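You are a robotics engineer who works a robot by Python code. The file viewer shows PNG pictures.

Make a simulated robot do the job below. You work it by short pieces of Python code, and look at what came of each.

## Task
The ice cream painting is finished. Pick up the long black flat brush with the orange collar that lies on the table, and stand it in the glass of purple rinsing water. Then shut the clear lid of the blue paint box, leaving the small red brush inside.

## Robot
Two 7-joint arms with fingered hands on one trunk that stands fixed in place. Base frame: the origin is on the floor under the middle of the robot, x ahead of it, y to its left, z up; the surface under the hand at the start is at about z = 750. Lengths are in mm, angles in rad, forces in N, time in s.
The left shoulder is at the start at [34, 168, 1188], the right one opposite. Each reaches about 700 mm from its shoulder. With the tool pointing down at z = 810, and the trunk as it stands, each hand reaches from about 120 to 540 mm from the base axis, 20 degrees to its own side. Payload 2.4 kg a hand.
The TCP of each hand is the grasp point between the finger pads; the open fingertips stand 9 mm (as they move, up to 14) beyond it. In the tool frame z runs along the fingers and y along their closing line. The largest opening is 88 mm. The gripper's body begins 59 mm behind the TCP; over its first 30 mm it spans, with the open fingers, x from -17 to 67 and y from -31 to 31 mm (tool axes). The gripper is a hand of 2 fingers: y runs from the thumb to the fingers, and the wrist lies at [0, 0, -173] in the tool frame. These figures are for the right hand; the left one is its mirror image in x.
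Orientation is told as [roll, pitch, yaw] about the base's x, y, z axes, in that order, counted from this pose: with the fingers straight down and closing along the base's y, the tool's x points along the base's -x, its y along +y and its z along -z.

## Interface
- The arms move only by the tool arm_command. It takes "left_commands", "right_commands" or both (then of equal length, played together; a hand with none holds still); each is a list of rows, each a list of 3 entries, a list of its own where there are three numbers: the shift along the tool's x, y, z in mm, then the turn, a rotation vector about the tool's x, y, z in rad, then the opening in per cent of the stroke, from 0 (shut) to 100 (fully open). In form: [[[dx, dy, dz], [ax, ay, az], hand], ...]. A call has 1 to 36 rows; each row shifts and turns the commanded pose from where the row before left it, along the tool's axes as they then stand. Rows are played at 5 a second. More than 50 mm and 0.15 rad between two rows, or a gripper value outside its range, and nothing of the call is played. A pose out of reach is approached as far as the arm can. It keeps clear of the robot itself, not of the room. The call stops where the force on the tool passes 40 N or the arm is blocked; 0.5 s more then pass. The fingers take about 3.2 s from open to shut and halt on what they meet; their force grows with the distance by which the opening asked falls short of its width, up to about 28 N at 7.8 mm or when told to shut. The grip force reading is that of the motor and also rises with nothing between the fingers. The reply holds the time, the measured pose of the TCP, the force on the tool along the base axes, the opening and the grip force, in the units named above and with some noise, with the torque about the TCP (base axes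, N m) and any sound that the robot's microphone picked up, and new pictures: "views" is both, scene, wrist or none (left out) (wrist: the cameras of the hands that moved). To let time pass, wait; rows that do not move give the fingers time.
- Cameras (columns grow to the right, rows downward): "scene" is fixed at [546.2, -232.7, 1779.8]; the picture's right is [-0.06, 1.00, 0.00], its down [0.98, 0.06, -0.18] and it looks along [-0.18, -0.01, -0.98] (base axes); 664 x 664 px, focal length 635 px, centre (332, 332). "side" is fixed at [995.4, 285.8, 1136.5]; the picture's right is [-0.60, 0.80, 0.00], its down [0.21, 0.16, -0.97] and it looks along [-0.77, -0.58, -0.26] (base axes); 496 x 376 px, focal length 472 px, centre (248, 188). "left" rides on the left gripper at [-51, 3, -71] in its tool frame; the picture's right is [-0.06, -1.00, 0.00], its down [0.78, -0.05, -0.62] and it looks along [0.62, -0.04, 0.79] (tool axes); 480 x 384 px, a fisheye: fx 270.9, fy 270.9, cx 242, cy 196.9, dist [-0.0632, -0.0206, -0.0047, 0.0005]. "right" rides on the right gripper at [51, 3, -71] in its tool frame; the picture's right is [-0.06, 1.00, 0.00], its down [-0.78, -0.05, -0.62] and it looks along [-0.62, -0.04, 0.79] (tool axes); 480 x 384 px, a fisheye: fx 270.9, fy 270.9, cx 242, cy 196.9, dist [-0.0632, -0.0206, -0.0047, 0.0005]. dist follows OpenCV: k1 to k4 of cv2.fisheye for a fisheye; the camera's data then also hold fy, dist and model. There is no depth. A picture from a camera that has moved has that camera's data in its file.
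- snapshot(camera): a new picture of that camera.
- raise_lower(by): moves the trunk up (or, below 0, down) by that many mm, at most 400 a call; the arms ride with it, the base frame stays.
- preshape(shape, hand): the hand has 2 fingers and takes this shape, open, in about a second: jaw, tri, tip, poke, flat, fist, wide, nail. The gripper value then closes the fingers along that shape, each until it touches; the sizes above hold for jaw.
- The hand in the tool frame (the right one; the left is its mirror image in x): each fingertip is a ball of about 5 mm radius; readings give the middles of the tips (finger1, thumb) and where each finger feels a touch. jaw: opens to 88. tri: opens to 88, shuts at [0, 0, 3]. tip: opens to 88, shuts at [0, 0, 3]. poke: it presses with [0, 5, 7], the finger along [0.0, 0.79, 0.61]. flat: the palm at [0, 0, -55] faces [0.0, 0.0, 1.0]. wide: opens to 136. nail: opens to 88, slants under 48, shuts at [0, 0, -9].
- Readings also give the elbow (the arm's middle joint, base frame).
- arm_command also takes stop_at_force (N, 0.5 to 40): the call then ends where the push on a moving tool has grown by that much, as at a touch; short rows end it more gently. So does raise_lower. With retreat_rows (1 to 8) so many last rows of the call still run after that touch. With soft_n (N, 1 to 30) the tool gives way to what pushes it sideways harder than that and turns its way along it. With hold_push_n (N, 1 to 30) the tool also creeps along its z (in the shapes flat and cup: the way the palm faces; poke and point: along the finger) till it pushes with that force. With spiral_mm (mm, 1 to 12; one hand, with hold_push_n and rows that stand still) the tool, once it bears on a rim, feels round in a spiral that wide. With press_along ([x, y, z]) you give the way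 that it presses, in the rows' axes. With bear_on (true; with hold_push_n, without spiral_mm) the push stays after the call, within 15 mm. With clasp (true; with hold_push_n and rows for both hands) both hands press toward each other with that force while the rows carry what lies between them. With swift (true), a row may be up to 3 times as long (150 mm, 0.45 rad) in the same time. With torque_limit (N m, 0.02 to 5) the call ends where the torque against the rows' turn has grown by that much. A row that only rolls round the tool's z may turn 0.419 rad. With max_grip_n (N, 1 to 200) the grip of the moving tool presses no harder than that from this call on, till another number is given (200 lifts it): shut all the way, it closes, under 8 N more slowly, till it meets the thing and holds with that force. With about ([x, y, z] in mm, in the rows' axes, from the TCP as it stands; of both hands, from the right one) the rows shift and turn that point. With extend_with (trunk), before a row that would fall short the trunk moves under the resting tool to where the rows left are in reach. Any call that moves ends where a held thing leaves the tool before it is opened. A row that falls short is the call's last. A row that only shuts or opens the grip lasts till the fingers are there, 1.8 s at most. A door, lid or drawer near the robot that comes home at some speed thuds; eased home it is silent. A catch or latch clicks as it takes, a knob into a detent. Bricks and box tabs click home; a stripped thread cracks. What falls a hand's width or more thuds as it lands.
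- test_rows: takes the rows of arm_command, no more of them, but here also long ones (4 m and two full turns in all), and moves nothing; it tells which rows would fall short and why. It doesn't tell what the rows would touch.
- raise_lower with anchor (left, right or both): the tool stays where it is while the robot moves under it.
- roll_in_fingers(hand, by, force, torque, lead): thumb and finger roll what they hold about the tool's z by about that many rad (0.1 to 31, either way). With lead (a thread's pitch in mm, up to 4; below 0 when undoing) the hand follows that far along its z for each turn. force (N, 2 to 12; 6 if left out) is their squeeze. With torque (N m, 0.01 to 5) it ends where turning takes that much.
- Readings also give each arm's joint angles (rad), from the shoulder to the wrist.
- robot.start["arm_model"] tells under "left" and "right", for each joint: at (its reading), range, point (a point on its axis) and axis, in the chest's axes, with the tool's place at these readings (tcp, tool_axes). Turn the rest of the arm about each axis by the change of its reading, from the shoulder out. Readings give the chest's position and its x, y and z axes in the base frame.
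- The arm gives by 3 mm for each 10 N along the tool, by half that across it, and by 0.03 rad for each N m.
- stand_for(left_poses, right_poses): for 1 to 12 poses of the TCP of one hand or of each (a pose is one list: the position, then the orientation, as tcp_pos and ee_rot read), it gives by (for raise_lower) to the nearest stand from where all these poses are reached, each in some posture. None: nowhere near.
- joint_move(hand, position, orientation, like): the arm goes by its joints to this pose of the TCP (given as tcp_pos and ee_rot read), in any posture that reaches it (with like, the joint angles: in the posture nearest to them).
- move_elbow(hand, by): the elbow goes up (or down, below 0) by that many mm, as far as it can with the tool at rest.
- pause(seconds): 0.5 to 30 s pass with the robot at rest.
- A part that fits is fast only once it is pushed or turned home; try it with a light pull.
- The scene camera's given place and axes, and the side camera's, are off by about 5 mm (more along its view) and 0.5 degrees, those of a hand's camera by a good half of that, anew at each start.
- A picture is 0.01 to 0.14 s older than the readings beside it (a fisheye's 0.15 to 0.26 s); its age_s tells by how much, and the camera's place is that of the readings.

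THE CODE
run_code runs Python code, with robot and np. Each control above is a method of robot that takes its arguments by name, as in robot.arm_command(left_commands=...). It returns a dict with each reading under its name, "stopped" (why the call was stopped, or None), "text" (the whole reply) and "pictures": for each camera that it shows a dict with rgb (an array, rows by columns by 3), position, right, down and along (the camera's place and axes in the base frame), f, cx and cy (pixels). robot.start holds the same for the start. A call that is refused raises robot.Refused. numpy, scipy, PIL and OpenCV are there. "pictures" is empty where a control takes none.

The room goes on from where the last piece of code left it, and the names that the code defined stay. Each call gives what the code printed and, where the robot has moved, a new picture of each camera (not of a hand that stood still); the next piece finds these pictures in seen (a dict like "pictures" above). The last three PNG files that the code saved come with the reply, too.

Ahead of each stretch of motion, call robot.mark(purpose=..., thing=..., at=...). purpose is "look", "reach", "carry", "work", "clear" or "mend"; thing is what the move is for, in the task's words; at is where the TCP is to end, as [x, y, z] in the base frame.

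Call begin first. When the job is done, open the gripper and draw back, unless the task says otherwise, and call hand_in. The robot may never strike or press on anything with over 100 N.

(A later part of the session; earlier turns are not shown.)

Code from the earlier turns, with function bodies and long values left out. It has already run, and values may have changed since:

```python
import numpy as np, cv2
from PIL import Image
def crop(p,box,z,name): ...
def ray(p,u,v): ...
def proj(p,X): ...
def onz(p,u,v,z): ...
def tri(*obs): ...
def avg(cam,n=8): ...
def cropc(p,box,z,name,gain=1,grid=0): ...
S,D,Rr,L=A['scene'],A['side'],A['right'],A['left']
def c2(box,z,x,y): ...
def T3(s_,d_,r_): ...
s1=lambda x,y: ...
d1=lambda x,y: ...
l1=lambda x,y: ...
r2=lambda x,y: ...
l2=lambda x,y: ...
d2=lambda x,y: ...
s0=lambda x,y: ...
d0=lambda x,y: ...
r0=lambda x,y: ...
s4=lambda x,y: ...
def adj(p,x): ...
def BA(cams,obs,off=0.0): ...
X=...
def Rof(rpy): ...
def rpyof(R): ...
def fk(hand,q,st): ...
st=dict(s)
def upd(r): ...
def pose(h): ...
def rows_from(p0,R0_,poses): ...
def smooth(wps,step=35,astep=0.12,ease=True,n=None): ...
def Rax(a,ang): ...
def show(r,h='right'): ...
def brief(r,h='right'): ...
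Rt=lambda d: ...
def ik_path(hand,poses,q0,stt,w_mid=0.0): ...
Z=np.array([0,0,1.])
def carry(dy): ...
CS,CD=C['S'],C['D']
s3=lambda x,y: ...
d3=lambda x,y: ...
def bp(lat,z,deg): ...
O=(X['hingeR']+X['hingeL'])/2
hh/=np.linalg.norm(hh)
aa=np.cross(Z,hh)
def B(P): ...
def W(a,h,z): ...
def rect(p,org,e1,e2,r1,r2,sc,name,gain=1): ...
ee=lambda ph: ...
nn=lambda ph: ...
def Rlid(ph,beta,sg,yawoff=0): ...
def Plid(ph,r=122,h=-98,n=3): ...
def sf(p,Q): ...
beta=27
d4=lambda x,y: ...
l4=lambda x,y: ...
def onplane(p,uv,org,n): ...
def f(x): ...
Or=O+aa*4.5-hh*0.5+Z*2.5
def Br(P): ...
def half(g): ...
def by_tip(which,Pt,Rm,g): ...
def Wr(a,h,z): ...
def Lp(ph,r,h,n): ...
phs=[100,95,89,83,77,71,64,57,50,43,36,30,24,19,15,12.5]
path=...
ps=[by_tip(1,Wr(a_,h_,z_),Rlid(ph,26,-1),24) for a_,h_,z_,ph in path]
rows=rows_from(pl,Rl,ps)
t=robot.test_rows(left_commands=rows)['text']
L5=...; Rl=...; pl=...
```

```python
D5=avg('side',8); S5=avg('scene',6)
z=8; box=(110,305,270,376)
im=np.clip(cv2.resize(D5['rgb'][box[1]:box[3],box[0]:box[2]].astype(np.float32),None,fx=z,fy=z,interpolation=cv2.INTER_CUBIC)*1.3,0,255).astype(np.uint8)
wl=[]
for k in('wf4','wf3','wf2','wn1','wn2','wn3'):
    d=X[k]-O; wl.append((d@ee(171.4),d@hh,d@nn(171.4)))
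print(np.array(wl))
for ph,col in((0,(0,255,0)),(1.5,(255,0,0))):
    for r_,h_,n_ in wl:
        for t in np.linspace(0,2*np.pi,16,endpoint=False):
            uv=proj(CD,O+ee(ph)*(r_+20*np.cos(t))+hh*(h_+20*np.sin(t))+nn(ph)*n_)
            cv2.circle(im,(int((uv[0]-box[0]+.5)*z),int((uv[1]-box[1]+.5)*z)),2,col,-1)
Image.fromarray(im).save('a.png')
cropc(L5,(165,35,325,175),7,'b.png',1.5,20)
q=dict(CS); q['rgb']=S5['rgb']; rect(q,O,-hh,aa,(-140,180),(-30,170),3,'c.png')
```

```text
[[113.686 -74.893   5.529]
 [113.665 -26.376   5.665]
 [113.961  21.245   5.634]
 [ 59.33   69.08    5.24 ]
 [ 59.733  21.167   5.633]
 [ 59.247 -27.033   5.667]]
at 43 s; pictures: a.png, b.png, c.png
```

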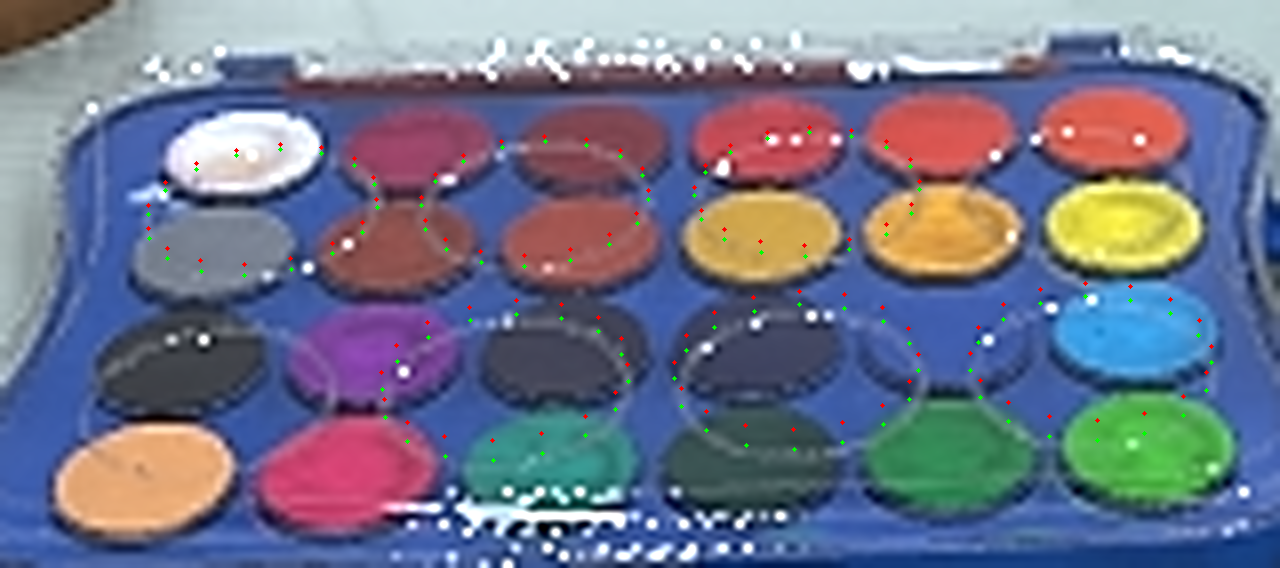

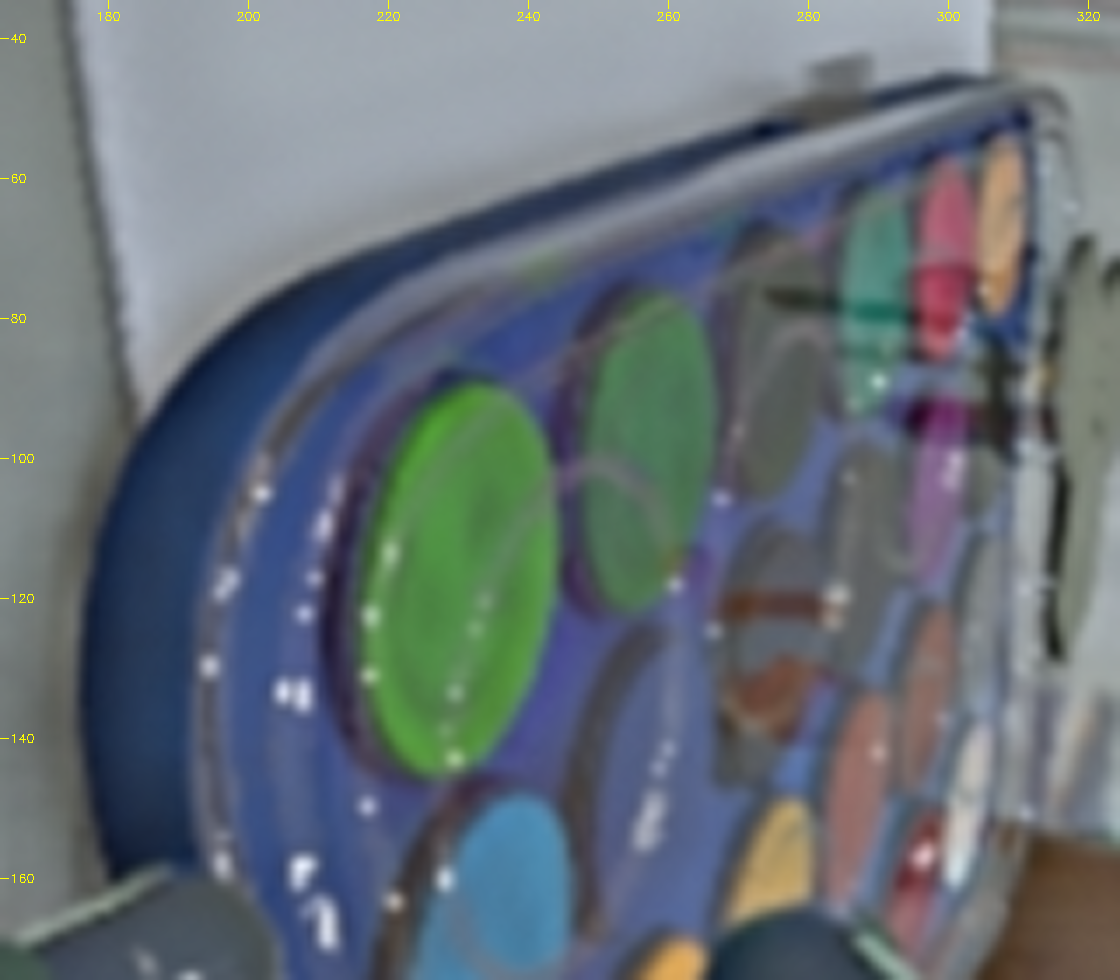

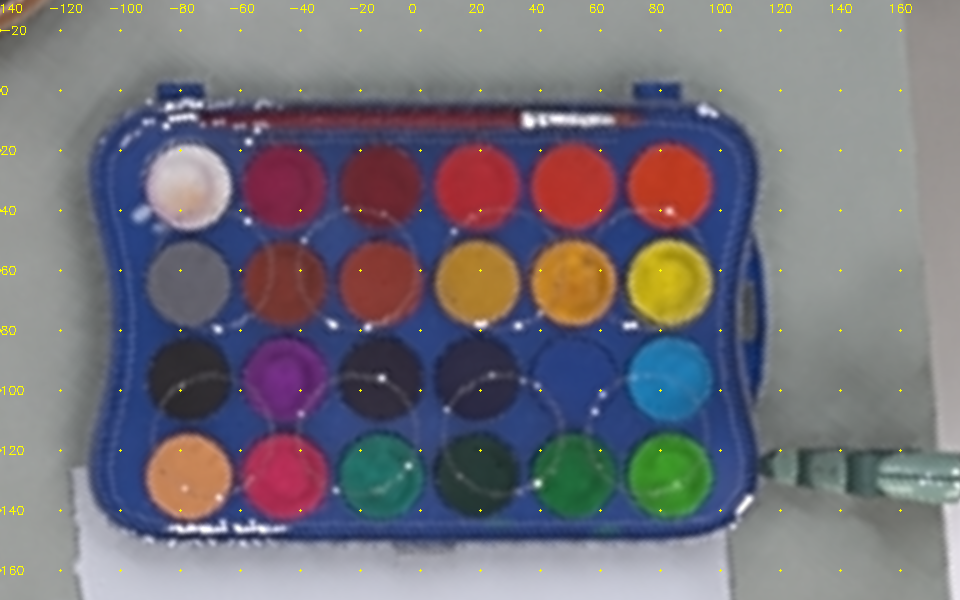

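```python
pl,Rl=pose('left')
pe=pl-hh*55-aa*15+Z*95
ps=smooth([(pl,Rl,24),(pl-hh*25-aa*5+Z*35,Rl,55),(pe,Rl,100)],step=20)
rows=rows_from(pl,Rl,ps)
t=robot.test_rows(left_commands=rows)['text']; print(t)
if t.startswith('every'):
    robot.mark(purpose='clear',thing='clear lid of the blue paint box',at=[float(v) for v in pe])
    r=upd(robot.arm_command(left_commands=rows)); print(r['text'])
    S6=avg('scene',4); D6=avg('side',4)
    df=np.abs(S6['rgb']-S['rgb']).max(2); Image.fromarray(np.clip(df*4,0,255).astype(np.uint8)).save('a.png')
    cropc(D6,(30,150,300,376),4,'b.png')
```

```text
every row is in reach
left fingertips at the last pose, as now bent (base frame): [[493.0, 37.0, 861.0], [498.0, 24.0, 890.0]]
time_s: 45.4
left_tcp_pos: [493.7, 33.2, 878.2]
left_ee_rot: [-1.11, -0.095, 0.657]
left_wrist_force: [0.1, 0.3, 0.1]
left_moment: [0.02, -0.02, -0.02]
left_gripper_width: 87.8
left_grip_force: 0.0
left_shape: jaw
left_fingertips: [[0.2, 49.8, 2.9], [0.3, -48.9, 2.8]]
left_joint angles: [0.81, 0.223, -0.222, 2.014, 0.864, -1.443, 2.838]
left_elbow: [239.6, 221.2, 765.5]
right_tcp_pos: [279.6, -479.3, 908.8]
right_ee_rot: [-1.572, -1.072, 1.706]
right_wrist_force: [0.2, -0.4, -0.4]
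right_moment: [0.02, -0.03, 0.0]
right_gripper_width: 62.9
right_grip_force: 0.1
right_shape: nail
right_fingertips: [[0.3, 35.9, -2.6], [-0.3, -36.0, -2.7]]
right_joint angles: [0.918, 2.29, -1.597, 1.939, -2.016, -0.983, 1.602]
right_elbow: [-40.5, -391.4, 1083.7]
left joints allow a turn about the tool's z of: [6.283, -0.698]
trunk travel left (down, up): [-197.0, 652.0]
chest position: [50.7, -1.7, 969.1]
chest axes: [[0.9819, 0.0003, -0.1894], [0.0, 1.0, 0.0013], [0.1894, -0.0013, 0.9819]]
at 45 s; pictures: scene, left, side, a.png, b.png
```

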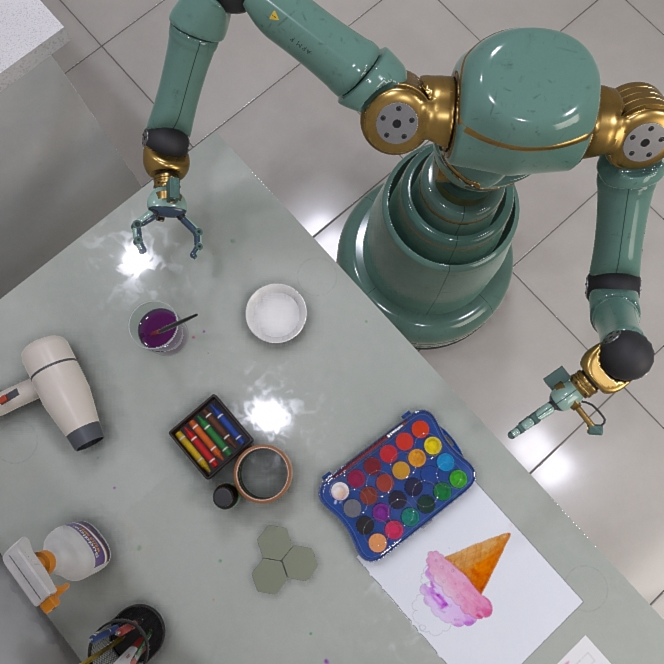

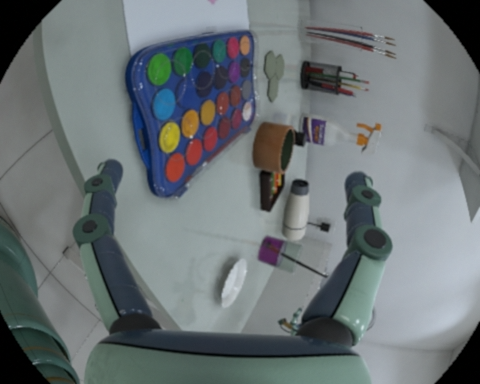

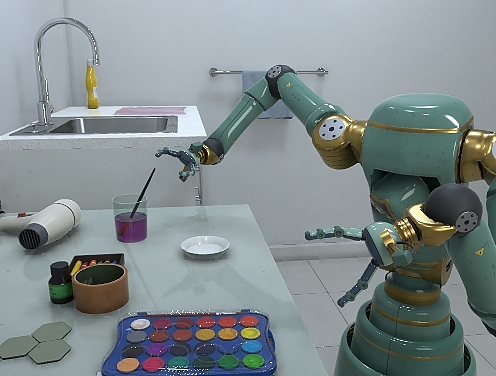

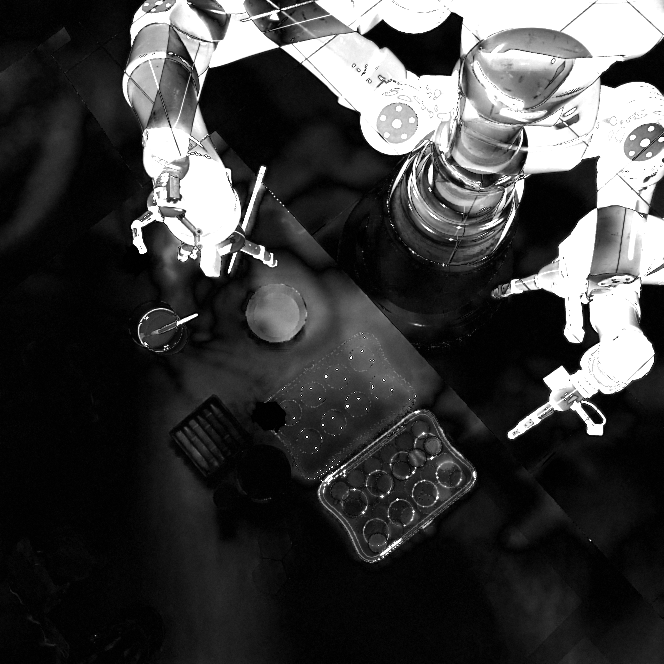

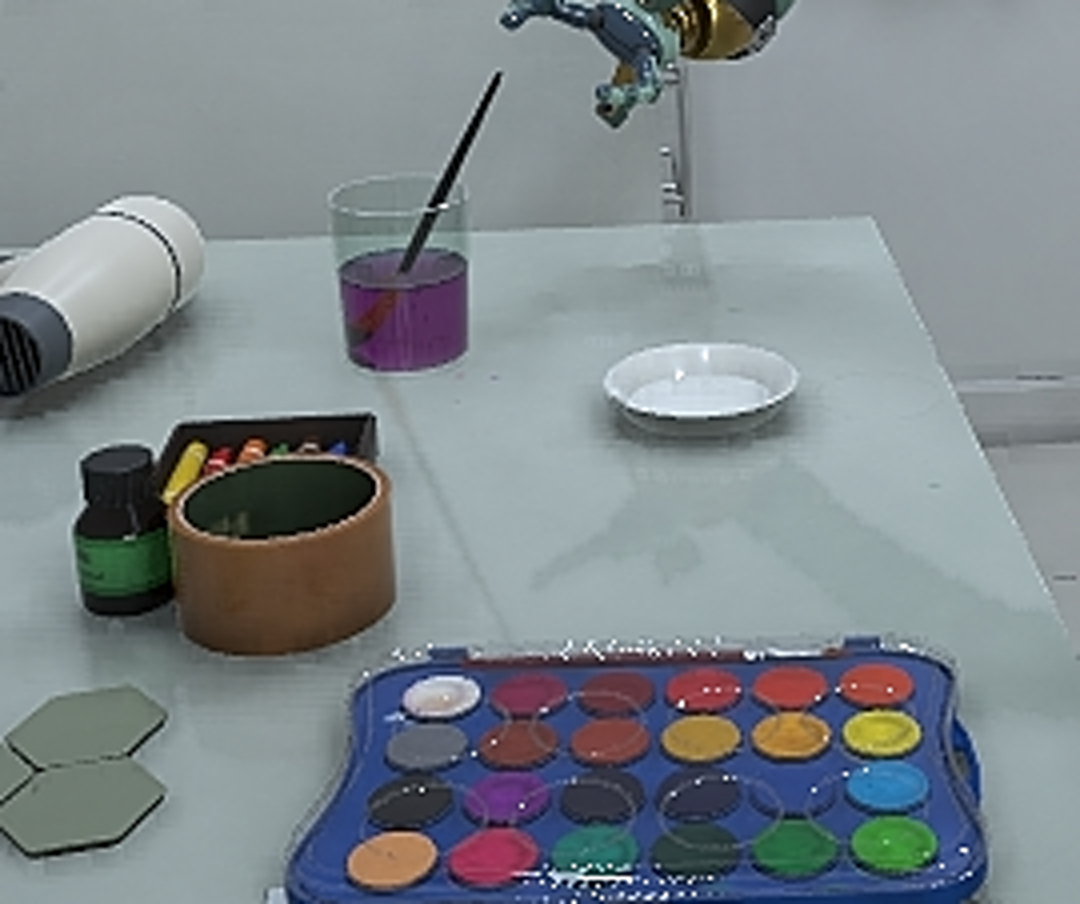

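Request:
hand_in()

```text
Handed in.
```

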